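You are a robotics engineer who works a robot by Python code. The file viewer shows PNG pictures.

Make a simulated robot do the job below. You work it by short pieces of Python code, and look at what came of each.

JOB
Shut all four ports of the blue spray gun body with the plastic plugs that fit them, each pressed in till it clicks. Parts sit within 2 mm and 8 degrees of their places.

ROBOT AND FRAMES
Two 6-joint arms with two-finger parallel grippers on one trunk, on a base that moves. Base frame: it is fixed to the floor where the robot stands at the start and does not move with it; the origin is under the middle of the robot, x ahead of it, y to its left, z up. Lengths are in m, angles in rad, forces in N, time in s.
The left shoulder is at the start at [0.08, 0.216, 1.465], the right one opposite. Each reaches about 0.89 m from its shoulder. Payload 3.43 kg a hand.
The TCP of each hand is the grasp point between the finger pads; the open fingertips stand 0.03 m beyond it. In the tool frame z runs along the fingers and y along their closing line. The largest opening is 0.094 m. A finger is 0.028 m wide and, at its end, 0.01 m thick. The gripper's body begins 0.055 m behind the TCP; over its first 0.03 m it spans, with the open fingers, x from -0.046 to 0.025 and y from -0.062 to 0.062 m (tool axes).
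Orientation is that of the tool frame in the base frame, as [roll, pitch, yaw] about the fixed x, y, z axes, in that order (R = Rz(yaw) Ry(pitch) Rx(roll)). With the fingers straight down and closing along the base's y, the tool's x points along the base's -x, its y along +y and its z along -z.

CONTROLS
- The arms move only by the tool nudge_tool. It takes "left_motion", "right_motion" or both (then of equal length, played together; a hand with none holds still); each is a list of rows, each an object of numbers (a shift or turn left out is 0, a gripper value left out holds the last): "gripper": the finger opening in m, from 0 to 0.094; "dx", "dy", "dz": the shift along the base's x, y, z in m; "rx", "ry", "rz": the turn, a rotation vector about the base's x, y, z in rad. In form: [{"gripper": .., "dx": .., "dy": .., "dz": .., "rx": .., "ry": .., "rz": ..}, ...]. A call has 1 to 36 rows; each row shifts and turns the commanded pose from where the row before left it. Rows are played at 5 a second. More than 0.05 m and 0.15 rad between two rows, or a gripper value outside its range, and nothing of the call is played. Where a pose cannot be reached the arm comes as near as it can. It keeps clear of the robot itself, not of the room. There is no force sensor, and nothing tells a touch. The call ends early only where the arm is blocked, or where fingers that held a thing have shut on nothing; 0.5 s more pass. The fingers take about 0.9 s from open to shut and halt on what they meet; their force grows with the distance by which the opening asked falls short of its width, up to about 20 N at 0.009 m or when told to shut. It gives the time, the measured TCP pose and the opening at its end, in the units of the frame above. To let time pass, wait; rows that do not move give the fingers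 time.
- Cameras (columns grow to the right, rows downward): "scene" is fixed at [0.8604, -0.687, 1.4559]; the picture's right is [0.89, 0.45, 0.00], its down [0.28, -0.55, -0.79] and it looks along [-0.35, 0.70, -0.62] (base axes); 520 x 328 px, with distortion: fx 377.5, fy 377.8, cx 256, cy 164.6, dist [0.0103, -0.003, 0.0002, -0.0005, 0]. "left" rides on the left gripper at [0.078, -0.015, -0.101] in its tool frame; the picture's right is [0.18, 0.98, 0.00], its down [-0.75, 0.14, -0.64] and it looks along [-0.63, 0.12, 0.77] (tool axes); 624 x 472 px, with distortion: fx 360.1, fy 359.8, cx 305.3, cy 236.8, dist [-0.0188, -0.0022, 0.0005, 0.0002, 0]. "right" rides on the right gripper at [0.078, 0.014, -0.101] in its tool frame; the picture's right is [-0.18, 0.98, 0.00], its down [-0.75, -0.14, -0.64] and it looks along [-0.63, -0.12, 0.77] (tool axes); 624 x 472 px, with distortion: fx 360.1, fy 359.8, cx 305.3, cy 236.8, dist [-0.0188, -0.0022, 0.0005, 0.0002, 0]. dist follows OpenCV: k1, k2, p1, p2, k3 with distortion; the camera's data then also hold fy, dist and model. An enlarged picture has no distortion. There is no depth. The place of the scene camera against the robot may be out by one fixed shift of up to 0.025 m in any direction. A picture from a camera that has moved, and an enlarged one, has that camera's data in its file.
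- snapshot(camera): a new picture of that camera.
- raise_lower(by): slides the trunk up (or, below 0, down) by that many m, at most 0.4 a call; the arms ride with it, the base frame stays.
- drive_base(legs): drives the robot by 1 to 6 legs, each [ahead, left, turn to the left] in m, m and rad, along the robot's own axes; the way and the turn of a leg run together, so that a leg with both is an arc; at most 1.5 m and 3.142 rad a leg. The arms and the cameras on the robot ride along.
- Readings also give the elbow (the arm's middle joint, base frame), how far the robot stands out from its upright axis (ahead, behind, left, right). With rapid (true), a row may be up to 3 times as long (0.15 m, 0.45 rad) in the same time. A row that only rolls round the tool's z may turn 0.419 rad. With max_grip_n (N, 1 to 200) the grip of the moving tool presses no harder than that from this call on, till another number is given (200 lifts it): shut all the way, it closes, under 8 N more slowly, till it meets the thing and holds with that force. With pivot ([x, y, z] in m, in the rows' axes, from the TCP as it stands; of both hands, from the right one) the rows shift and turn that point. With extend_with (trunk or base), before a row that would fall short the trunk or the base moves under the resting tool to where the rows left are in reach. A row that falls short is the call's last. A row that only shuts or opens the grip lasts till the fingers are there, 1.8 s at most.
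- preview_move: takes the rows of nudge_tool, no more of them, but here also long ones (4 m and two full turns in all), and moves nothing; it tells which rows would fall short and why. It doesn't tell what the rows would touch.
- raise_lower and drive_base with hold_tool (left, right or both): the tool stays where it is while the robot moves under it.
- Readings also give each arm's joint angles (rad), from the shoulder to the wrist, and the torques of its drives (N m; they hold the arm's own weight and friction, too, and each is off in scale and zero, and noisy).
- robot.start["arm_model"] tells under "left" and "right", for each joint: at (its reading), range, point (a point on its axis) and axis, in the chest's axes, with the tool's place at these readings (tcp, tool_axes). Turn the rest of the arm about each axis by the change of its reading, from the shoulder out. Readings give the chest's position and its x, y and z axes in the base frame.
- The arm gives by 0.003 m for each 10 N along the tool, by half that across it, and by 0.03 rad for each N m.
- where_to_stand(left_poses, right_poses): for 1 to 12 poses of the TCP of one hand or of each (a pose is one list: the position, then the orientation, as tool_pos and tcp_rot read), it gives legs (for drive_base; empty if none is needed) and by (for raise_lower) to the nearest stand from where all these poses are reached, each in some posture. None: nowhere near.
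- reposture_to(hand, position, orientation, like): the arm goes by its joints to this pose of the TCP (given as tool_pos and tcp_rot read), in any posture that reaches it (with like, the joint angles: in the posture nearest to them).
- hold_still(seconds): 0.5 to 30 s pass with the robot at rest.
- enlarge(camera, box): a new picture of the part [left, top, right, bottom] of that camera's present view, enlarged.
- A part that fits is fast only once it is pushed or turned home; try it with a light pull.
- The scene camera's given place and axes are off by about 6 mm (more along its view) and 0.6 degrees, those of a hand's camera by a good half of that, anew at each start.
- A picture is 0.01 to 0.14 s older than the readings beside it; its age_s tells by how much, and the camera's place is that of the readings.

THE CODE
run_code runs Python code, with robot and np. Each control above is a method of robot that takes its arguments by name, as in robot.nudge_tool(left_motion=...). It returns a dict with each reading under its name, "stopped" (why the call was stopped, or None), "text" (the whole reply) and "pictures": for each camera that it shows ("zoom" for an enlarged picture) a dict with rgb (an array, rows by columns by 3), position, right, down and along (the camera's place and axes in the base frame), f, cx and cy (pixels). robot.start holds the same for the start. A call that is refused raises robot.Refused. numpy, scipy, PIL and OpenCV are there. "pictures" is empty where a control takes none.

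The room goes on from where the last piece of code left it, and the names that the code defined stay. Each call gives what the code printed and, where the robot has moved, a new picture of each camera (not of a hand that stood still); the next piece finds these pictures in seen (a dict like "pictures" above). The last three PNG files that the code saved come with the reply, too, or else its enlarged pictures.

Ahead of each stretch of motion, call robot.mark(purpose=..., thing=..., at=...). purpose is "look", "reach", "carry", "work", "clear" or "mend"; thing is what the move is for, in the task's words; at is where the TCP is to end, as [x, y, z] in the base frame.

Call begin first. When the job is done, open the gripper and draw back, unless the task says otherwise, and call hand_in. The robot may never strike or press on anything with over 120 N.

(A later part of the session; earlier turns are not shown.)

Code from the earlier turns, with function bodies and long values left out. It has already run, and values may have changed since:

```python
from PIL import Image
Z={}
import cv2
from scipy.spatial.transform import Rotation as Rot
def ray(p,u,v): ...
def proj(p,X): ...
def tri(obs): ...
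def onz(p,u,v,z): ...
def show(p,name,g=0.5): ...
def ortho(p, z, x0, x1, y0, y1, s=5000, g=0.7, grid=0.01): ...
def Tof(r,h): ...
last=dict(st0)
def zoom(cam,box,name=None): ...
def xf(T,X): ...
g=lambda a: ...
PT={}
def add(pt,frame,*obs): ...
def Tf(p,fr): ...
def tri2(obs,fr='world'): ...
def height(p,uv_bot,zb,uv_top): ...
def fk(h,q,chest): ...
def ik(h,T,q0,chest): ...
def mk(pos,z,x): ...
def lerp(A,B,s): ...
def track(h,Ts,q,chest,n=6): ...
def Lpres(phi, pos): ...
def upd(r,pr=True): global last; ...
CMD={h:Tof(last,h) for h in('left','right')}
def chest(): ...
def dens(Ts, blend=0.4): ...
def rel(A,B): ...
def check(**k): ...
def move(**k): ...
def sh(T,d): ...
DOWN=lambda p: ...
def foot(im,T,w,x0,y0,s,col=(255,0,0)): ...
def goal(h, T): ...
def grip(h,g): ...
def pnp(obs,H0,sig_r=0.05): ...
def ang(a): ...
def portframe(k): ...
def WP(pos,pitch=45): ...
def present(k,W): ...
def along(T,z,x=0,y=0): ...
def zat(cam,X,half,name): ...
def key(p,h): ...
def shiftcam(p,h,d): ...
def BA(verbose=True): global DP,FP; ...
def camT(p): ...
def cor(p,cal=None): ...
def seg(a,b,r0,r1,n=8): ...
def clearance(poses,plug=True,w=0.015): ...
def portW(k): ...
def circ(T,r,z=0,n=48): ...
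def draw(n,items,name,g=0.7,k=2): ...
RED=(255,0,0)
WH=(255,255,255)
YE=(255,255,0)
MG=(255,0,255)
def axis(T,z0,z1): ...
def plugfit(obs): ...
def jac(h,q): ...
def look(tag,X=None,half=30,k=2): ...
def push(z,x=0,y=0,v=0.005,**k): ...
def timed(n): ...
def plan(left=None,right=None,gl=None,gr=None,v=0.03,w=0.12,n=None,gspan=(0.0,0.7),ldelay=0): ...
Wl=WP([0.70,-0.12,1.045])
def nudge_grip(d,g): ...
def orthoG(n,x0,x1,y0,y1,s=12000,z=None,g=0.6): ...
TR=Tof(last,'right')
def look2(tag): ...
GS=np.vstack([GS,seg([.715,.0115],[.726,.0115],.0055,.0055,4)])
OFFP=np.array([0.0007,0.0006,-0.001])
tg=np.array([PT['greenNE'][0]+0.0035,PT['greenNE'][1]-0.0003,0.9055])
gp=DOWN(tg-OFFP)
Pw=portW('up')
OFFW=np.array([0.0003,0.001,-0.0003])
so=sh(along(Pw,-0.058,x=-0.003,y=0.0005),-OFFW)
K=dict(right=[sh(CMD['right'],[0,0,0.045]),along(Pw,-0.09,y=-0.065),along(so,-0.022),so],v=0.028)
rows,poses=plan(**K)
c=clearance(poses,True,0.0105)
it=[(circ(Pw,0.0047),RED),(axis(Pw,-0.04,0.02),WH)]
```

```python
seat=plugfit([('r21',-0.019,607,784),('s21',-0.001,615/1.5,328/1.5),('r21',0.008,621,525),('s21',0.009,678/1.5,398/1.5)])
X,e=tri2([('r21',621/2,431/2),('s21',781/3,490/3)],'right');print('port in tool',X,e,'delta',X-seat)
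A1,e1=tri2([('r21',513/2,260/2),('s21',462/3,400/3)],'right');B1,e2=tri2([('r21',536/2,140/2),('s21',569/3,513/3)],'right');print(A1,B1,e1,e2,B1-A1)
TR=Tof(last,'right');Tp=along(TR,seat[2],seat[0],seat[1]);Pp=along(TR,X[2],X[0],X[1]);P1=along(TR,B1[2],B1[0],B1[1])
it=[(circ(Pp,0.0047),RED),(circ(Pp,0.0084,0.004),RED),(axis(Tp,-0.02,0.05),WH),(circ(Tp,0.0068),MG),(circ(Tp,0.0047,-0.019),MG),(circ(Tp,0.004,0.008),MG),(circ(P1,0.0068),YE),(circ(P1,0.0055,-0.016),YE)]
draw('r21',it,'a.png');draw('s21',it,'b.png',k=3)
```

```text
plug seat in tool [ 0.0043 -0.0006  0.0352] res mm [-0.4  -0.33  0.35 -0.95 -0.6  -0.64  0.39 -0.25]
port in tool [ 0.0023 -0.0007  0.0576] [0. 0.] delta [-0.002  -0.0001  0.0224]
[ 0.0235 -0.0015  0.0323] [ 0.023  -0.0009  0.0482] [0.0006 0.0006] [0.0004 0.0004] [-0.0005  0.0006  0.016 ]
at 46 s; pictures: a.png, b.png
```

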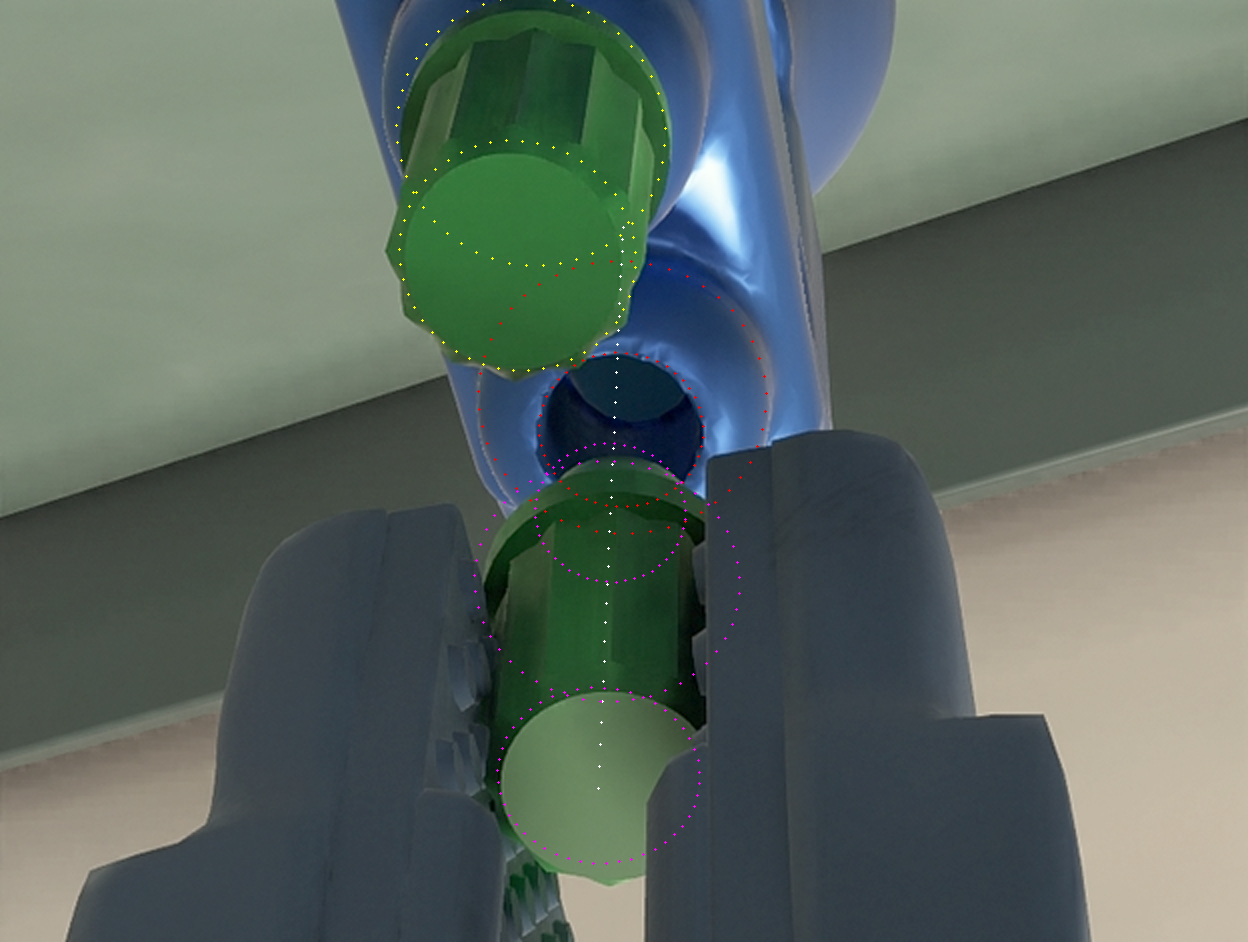

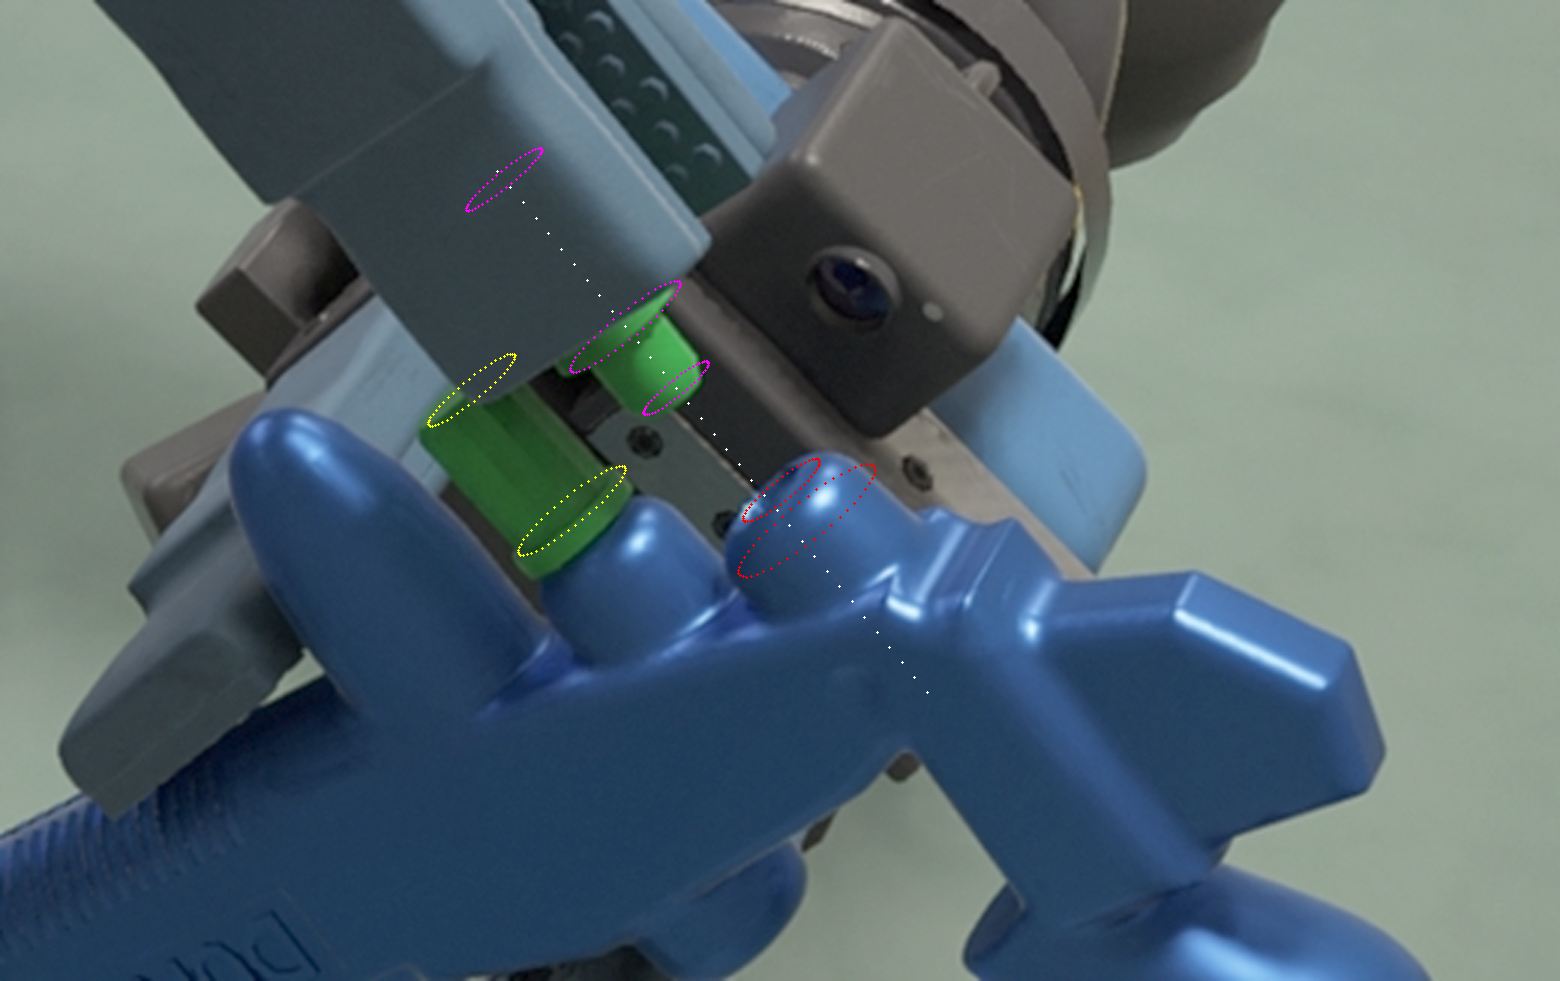

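```python
C0=CMD['right'].copy();AX=TR[:3,:3].copy()
r=push(0.0108,-0.0020,-0.0001)
zoom('right',[240,90,350,200],'r22');zat('scene',Pw[:3,3],42,'s22')
TR=Tof(last,'right');Tp=along(TR,seat[2],seat[0],seat[1])
it=[(axis(Tp,-0.02,0.03),WH)]
draw('r22',it,'a.png');draw('s22',it,'b.png',k=3)
```

```text
t 47.4 stopped None
  left [0.6811, -0.1032, 1.001] [-1.594, 0.925, 3.123] w 0.042 q [-0.178, 0.222, 0.0, 1.096, 1.604, -1.398, -1.182] tau [-1.04, 15.34, -0.82, 8.23, 1.87, -0.58, -0.36]
  right [0.6882, -0.1203, 1.0913] [3.137, 0.816, 3.13] w 0.0105 q [-0.475, -0.082, 0.0, 2.19, -0.351, -1.365, 0.421] tau [-0.53, 6.47, 0.85, 5.21, -0.32, 1.32, 0.04]
  off left [ 1.9  1.1 -1.2] [0.001 0.    0.   ]
  off right [ 0.9  0.6 -0.8] [ 0.002  0.002 -0.005]
at 47 s; pictures: scene, right, a.png, b.png
```

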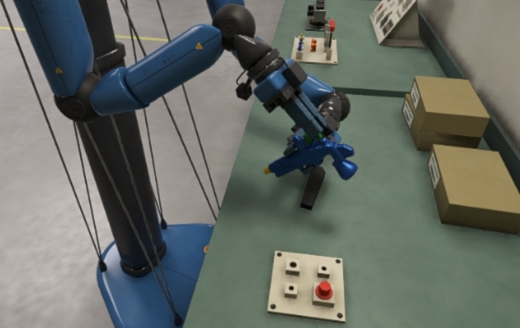

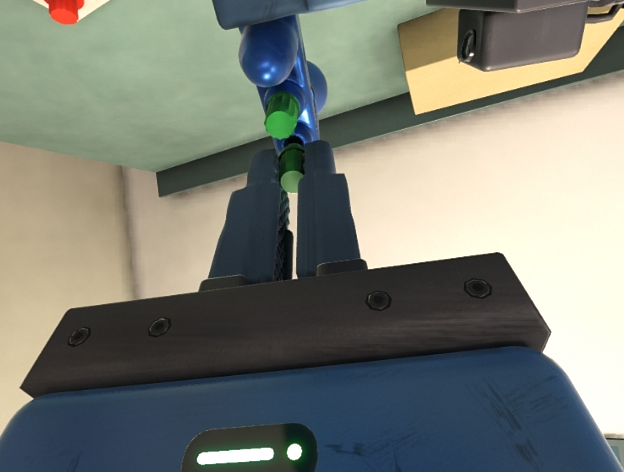

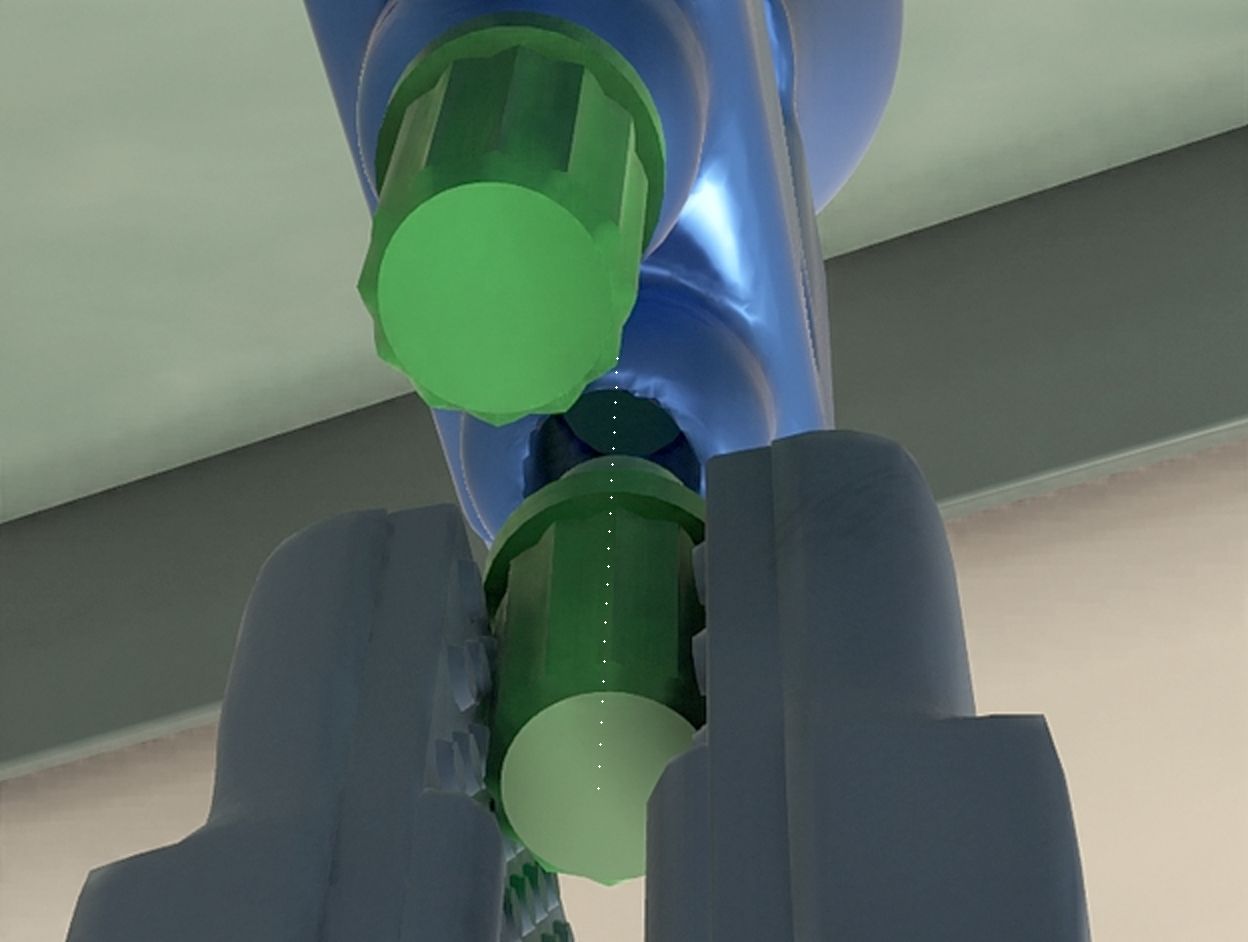

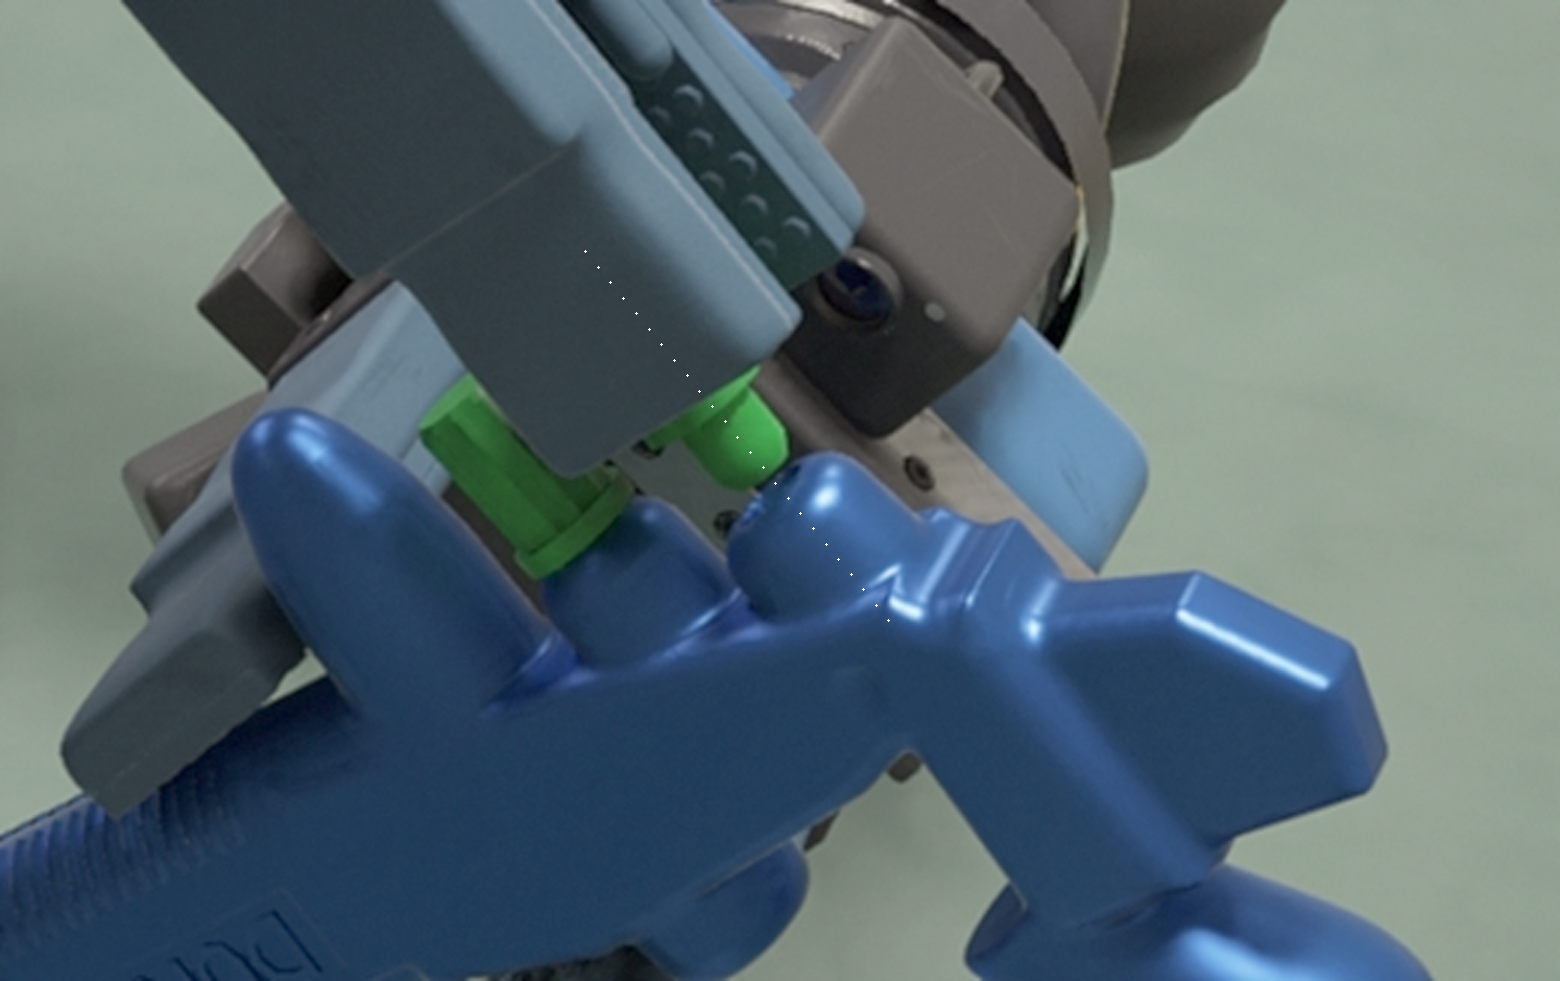

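```python
robot.mark(purpose='work',thing='press the second green plug into its port',at=[float(x) for x in along(TR,0.014)[:3,3]])
r=move(right=[sh(C0,AX@[-0.0012,-0.0003,0.0135]),sh(C0,AX@[-0.0012,-0.0003,0.029])],v=0.003)
look2('23')
```

```text
t 49.3 stopped None
  left [0.6813, -0.1028, 0.9998] [-1.598, 0.901, 3.126] w 0.042 q [-0.176, 0.223, 0.0, 1.091, 1.602, -1.391, -1.162] tau [-3.28, 15.93, -0.48, 9.78, 2.54, -2.43, -1.0]
  right [0.6983, -0.1192, 1.081] [3.137, 0.816, 3.13] w 0.0105 q [-0.461, -0.07, 0.0, 2.143, -0.344, -1.326, 0.422] tau [0.75, 6.57, 0.16, 2.85, -0.25, 1.48, 0.09]
  off left [ 2.1  1.5 -2.4] [0.004 0.024 0.006]
  off right [-1.7  1.9  2. ] [ 0.002  0.002 -0.005]
right TCP in left tool [-0.0744 -0.0373  0.0151]
at 49 s; pictures: scene, right, b.png, a.png
```

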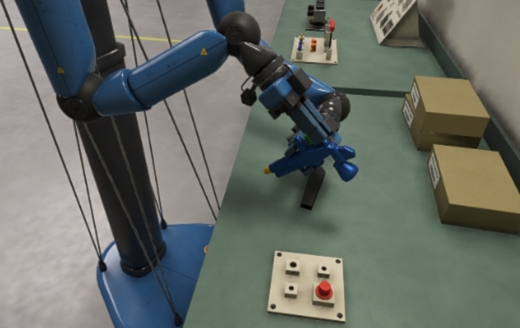

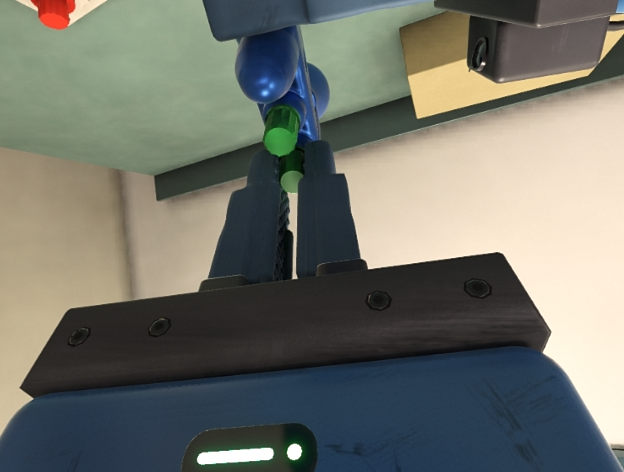

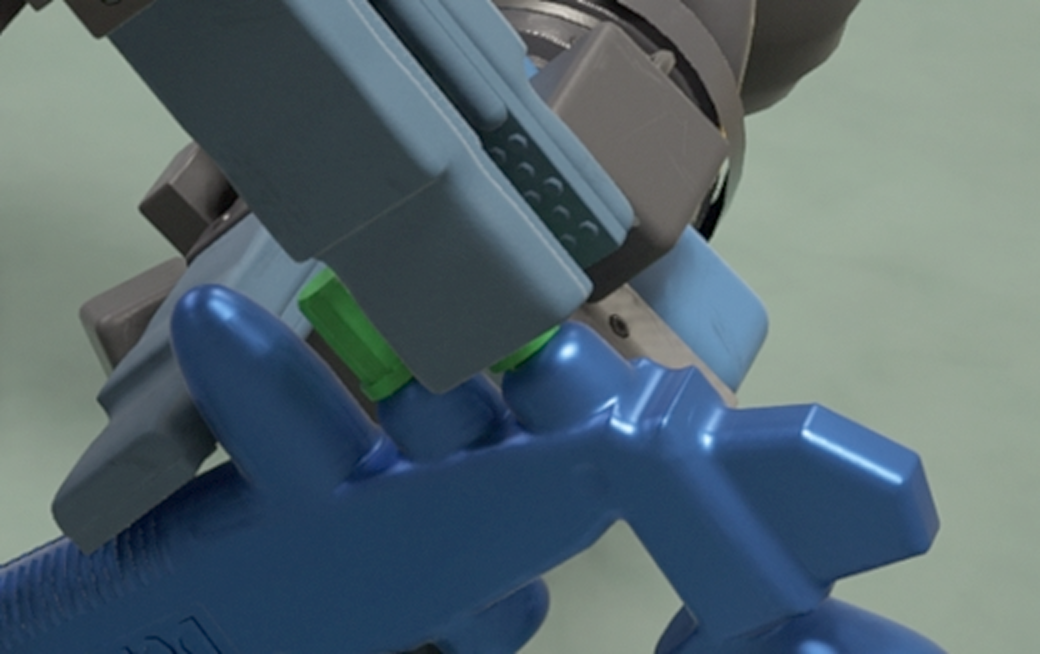

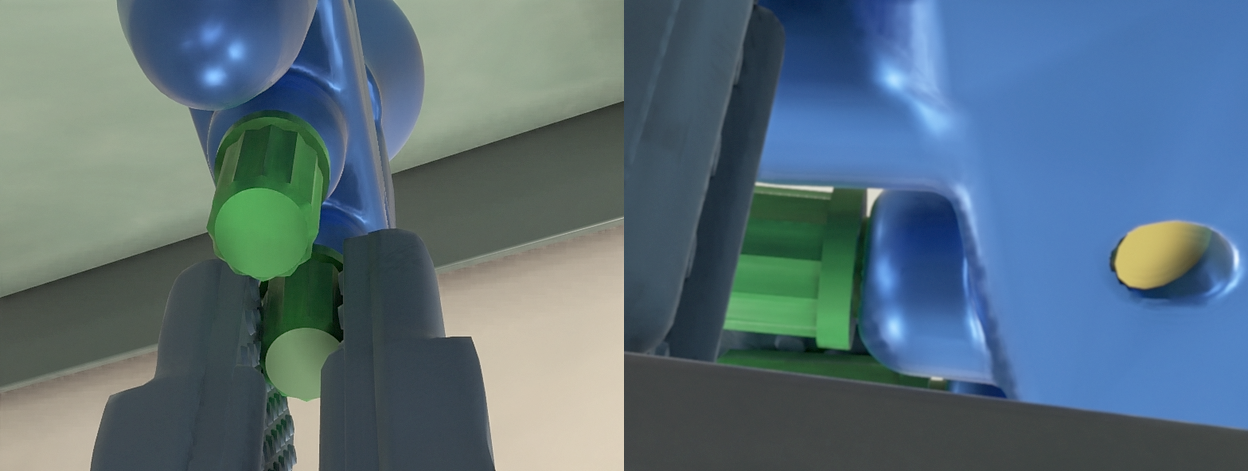

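```python
robot.mark(purpose='work',thing='light pull on the second green plug',at=[float(x) for x in along(TR,0.008)[:3,3]])
r=push(0.018,-0.0012,-0.0003,v=0.004)
look2('24')
```

```text
t 50.3 stopped None
  left [0.6805, -0.1032, 1.0013] [-1.589, 0.928, 3.122] w 0.042 q [-0.178, 0.222, 0.0, 1.096, 1.604, -1.398, -1.183] tau [-0.18, 15.45, -0.67, 7.85, 1.73, -0.32, -0.28]
  right [0.6928, -0.1201, 1.0844] [3.139, 0.818, 3.13] w 0.0105 q [-0.466, -0.079, 0.0, 2.164, -0.347, -1.34, 0.421] tau [-1.24, 5.81, 0.06, 6.18, -0.27, 1.11, 0.03]
  off left [ 1.3  1.1 -0.9] [-0.002 -0.003 -0.005]
  off right [ 0.8  1.  -2.2] [ 0.    -0.    -0.006]
right TCP in left tool [-0.0741 -0.04    0.0159]
at 50 s; pictures: scene, right, b.png, a.png
```

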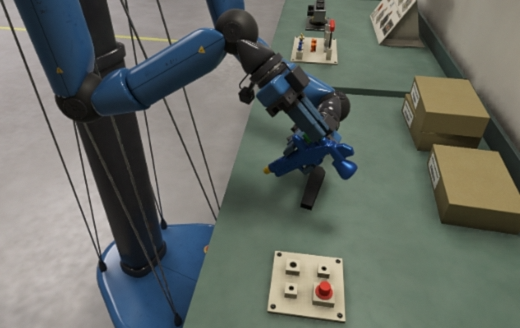

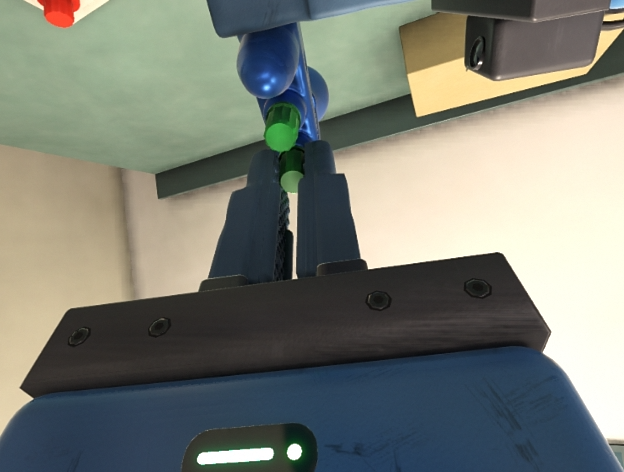

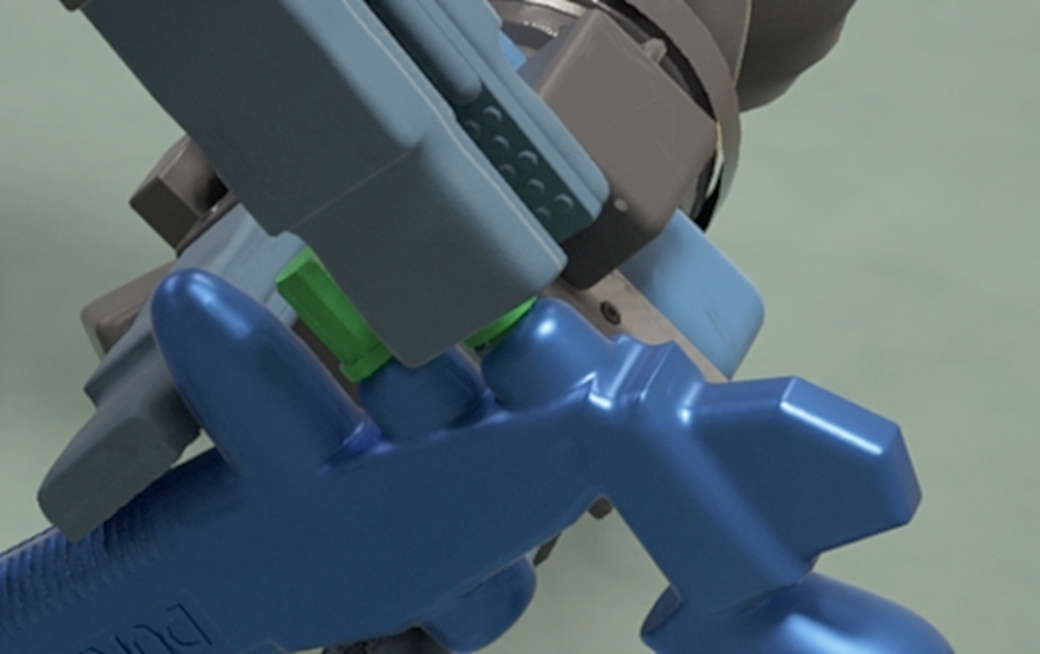

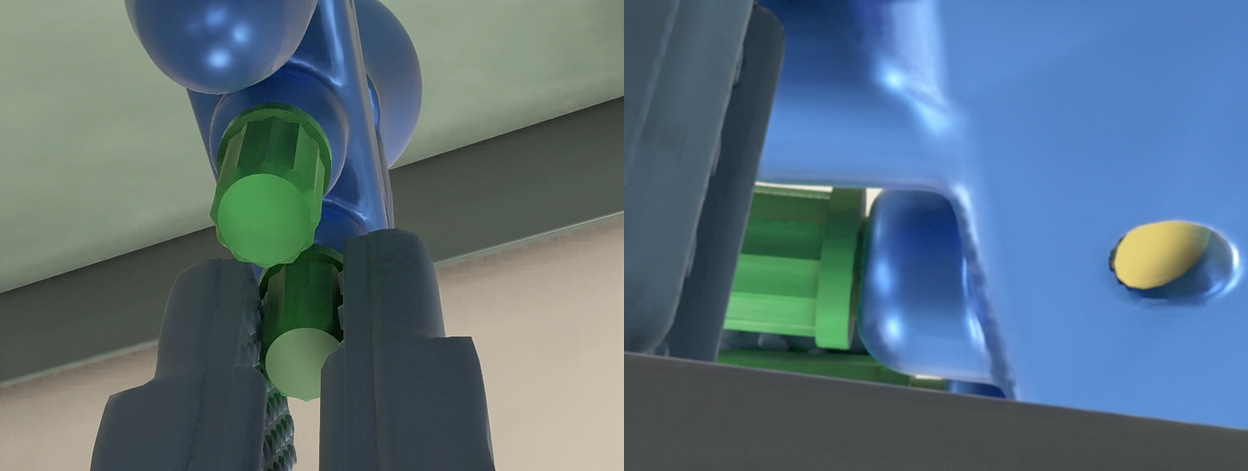

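```python
def crop(n,b,k,g=0.5):
    im=(255*(Z[n]['rgb'][b[1]:b[3],b[0]:b[2]]/255.)**g).astype(np.uint8);return cv2.resize(im,None,fx=k,fy=k,interpolation=cv2.INTER_CUBIC)
Image.fromarray(np.vstack([crop(n,(90,310,400,410),4) for n in('l20','l23','l24')])).save('a.png')
Image.fromarray(np.vstack([np.hstack([crop(n,(200,120,340,230),5) for n in ns]) for ns in(('s18','s19'),('s23','s24'))])).save('b.png')
box=(0.685,0.745,-0.03,0.05)
Image.fromarray(np.vstack([orthoG('l20',*box,s=10000),orthoG('s22',*box,s=10000)])).save('c.png')
```

```text
at 50 s; pictures: a.png, b.png, c.png
```

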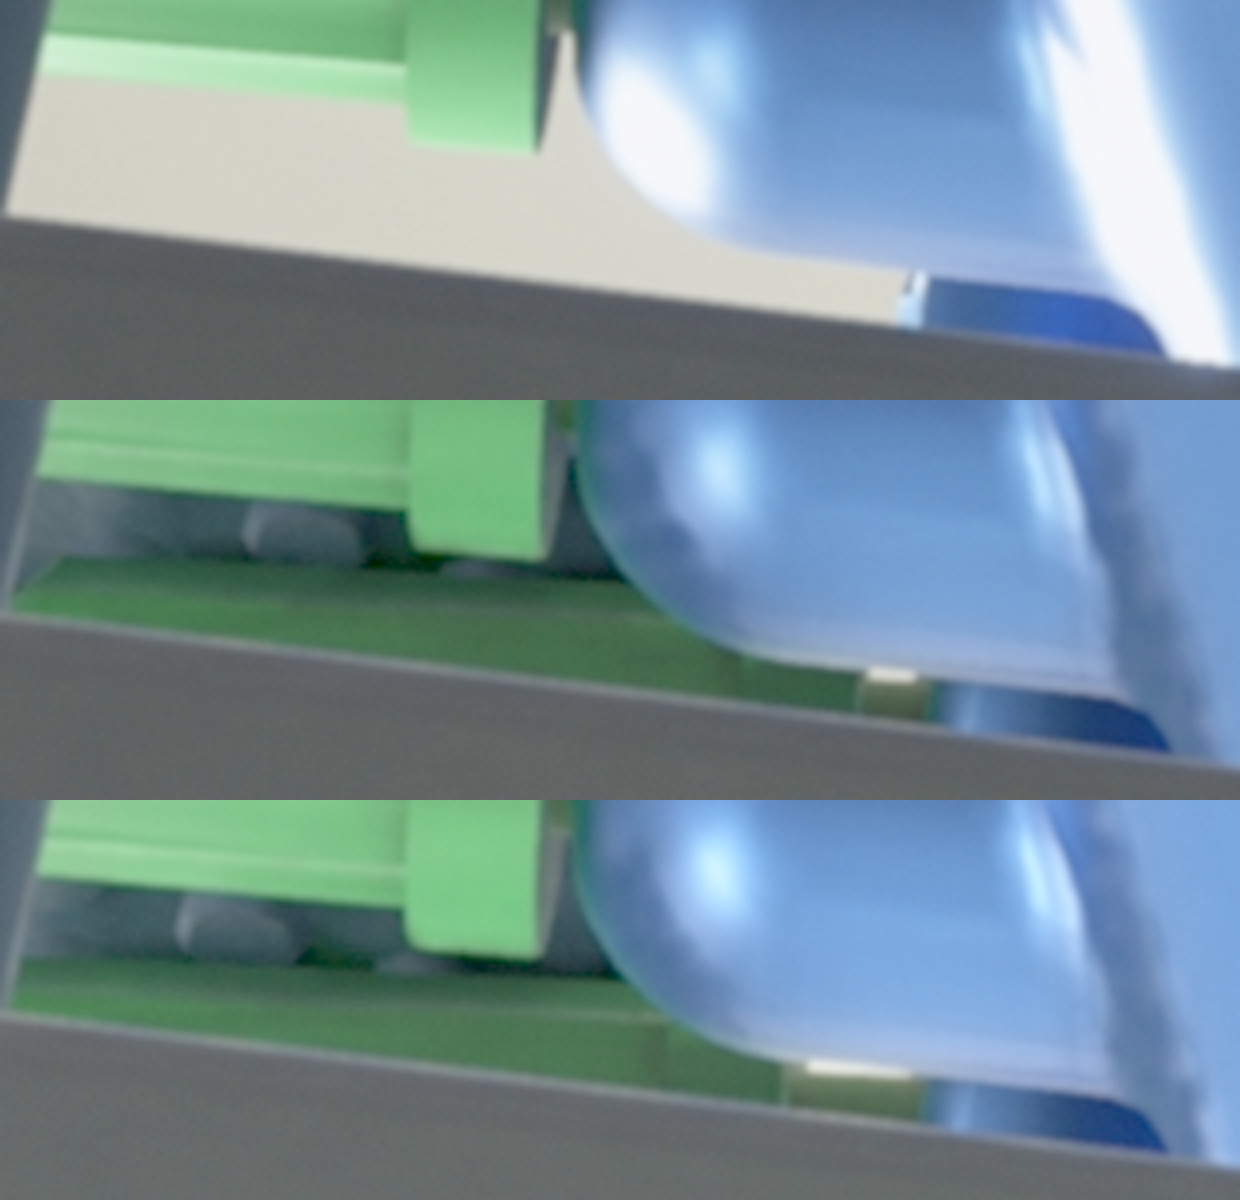

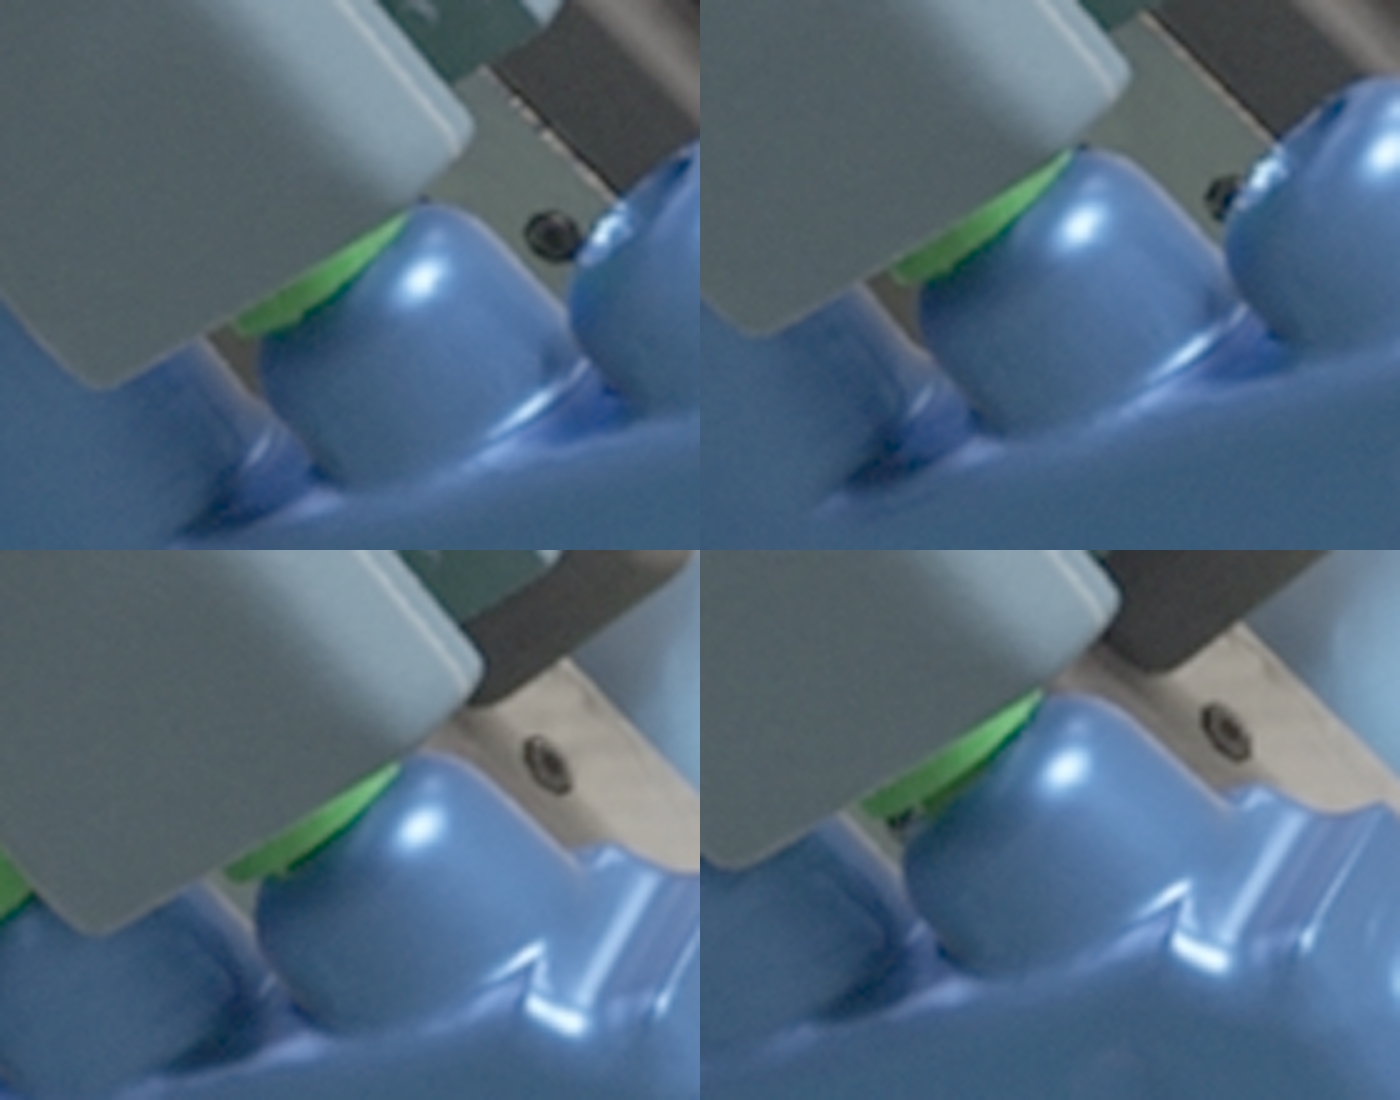

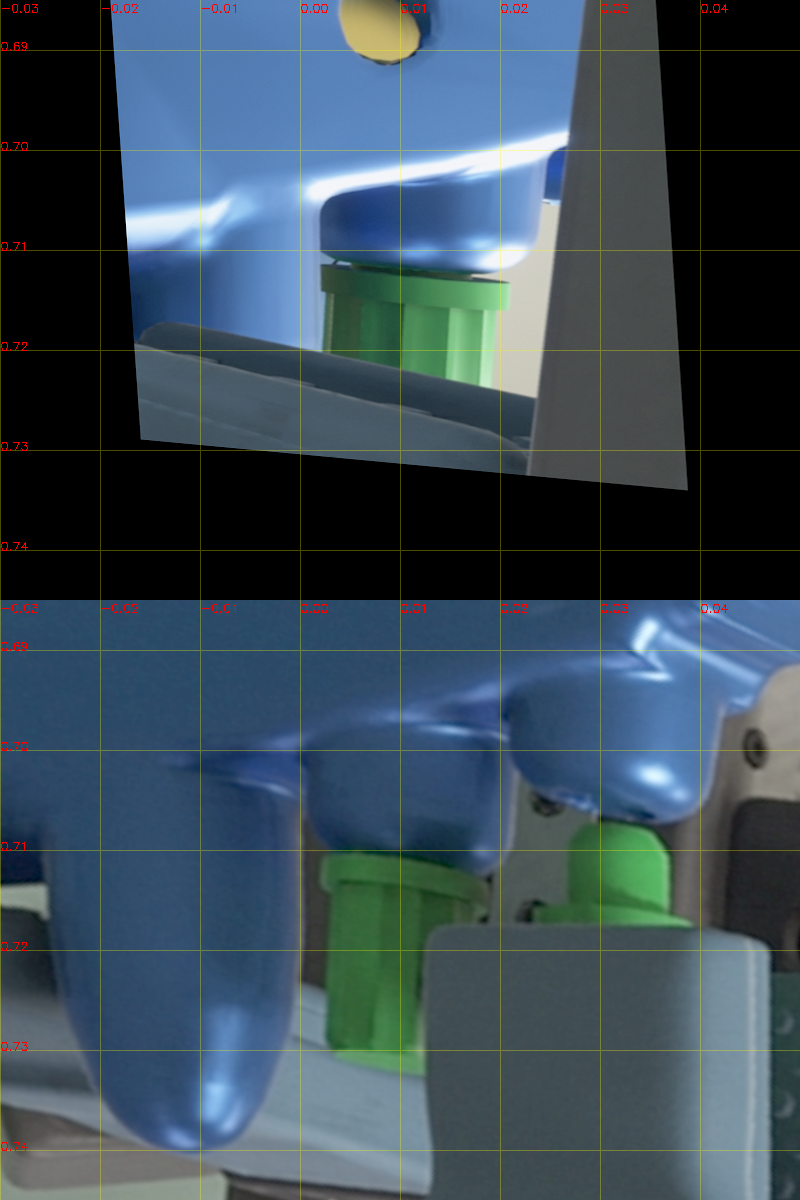

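```python
piv=Pp[:3,3].copy();print(piv)
def rotabout(T,rv,c):
    R=Rot.from_rotvec(rv).as_matrix();O=T.copy();O[:3,:3]=R@T[:3,:3];O[:3,3]=c+R@(T[:3,3]-c);return O
out=sh(C0,AX@[-0.0014,-0.0003,0.0125])
C0=rotabout(sh(C0,AX@[-0.0014,-0.0003,0]),[0,0.045,0],piv);AX=Rot.from_rotvec([0,0.045,0]).as_matrix()@AX
tgt=sh(C0,AX@[0,0,0.009]);print(rel(CMD['right'],tgt))
robot.mark(purpose='mend',thing='lift the second green plug clear to press it again',at=[float(x) for x in tgt[:3,3]])
r=move(right=[out,tgt],v=0.003,w=0.025)
zoom('right',[240,90,350,200],'r25');zat('scene',Pw[:3,3],42,'s25')
TR=Tof(last,'right');Tp=along(TR,seat[2],seat[0],seat[1])
it=[(axis(Tp,-0.02,0.03),WH)]
draw('r25',it,'a.png');draw('s25',it,'b.png',k=3)
```

```text
[ 0.7189 -0.1212  1.0567]
(array([-0.0048,  0.    ,  0.0078]), array([-0.   ,  0.045, -0.   ]))
t 51.6 stopped None
  left [0.68, -0.1038, 1.0017] [-1.592, 0.924, 3.122] w 0.042 q [-0.178, 0.222, 0.0, 1.094, 1.604, -1.396, -1.18] tau [-0.79, 15.56, -0.62, 7.94, 1.89, -0.63, -0.35]
  right [0.6873, -0.1206, 1.0929] [3.131, 0.774, 3.127] w 0.0105 q [-0.466, -0.059, 0.0, 2.197, -0.323, -1.426, 0.401] tau [-0.4, 6.49, 0.6, 5.61, -0.21, 1.07, 0.05]
  off left [ 0.8  0.5 -0.5] [ 0.     0.001 -0.002]
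  off right [ 0.1  0.4 -1.5] [ 0.006 -0.001 -0.004]
at 52 s; pictures: scene, right, a.png, b.png
```

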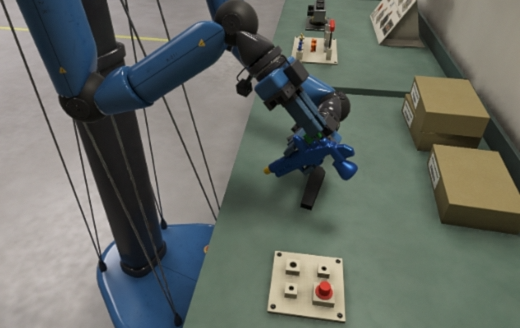

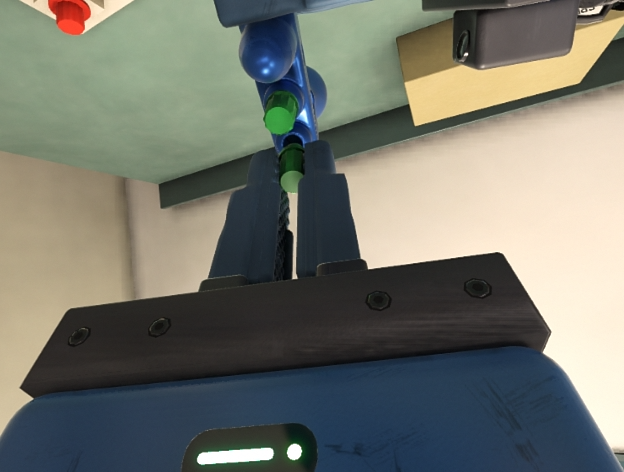

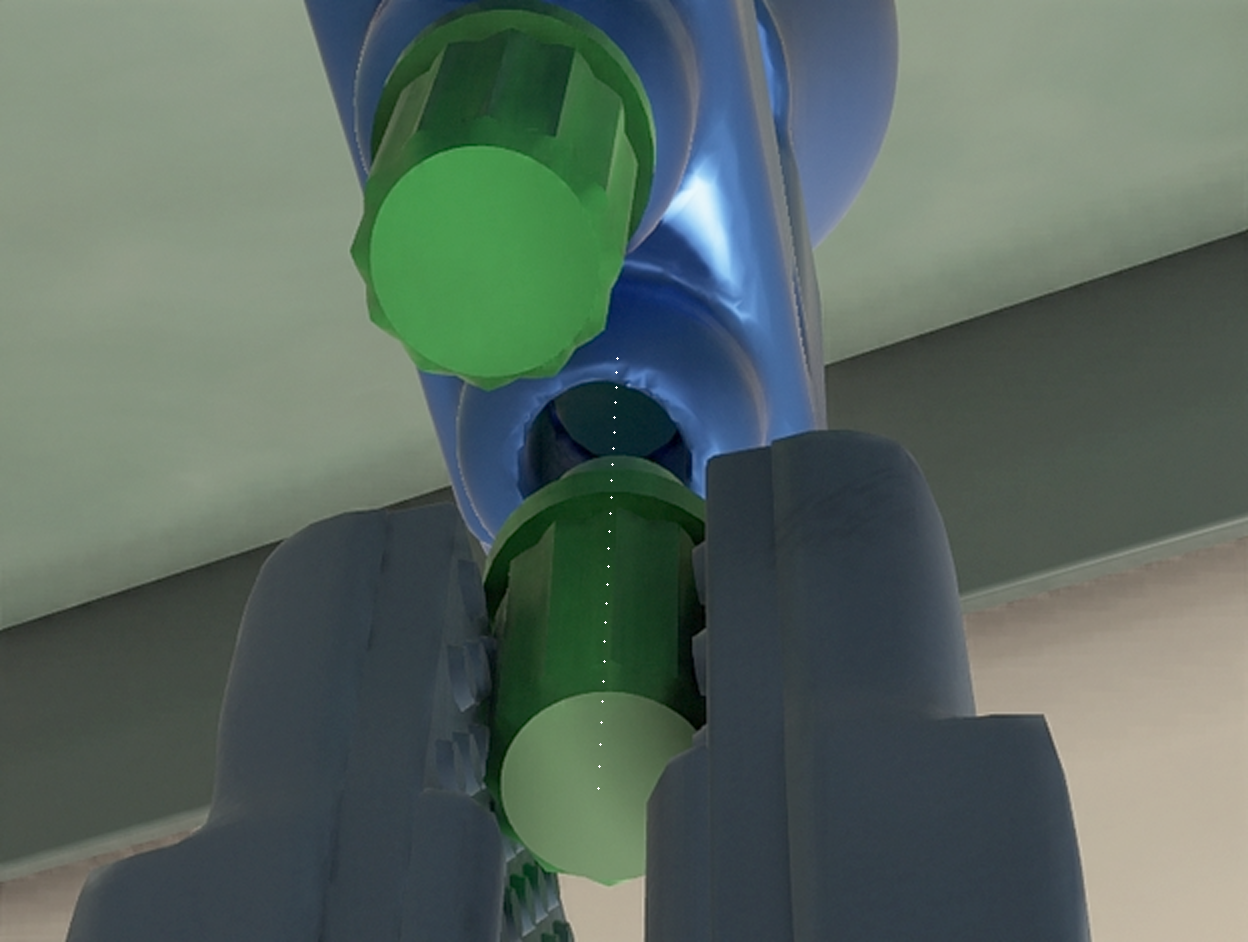

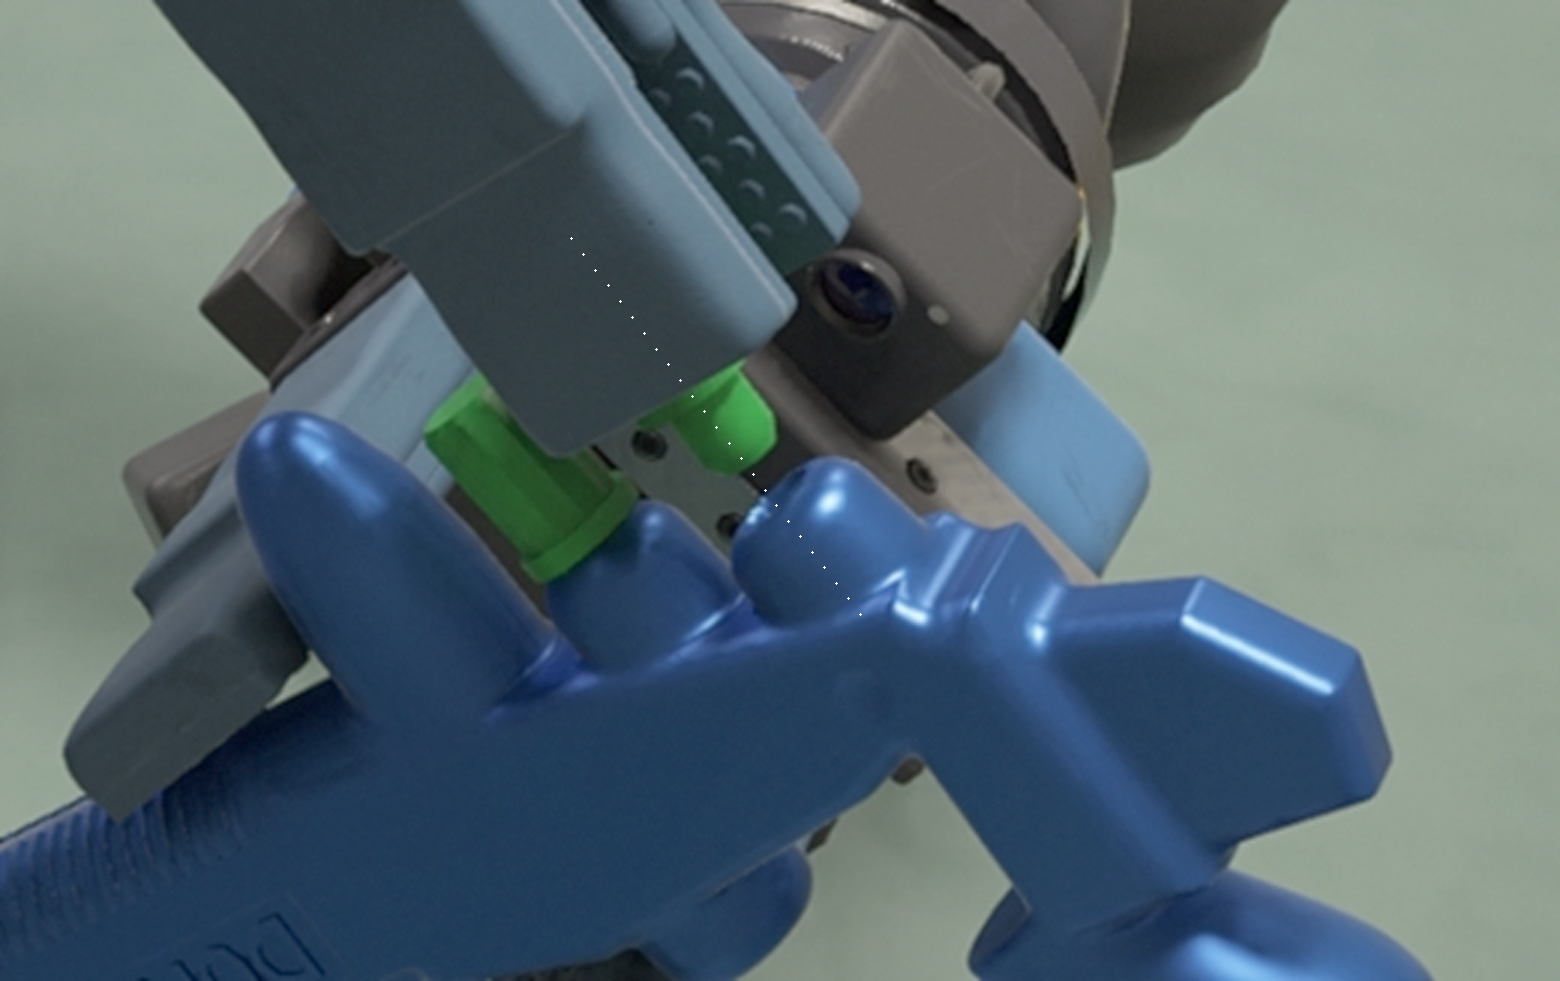

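```python
robot.mark(purpose='work',thing='press the second green plug home',at=[float(x) for x in along(TR,0.018)[:3,3]])
r=move(right=[sh(C0,AX@[0.0001,-0.0006,0.013]),sh(C0,AX@[0.0001,-0.0006,0.0325])],v=0.003)
look2('26')
Image.fromarray(np.vstack([crop(n,(90,310,400,410),4) for n in('l23','l26')])).save('c.png')
```

```text
t 53.7 stopped None
  left [0.681, -0.1025, 0.9998] [-1.602, 0.892, 3.121] w 0.0424 q [-0.178, 0.225, 0.0, 1.089, 1.597, -1.388, -1.15] tau [-3.82, 16.16, -0.42, 10.85, 2.83, -2.97, -1.22]
  right [0.7008, -0.1212, 1.0799] [3.127, 0.776, 3.127] w 0.0105 q [-0.442, -0.045, 0.0, 2.135, -0.307, -1.372, 0.398] tau [2.35, 6.62, 0.49, 2.06, -0.5, 1.51, -0.01]
  off left [ 1.8  1.8 -2.4] [0.007 0.033 0.004]
  off right [-2.7  0.5  2.5] [ 0.009 -0.003 -0.001]
right TCP in left tool [-0.075  -0.0351  0.0172]
at 54 s; pictures: scene, right, b.png, a.png, c.png
```

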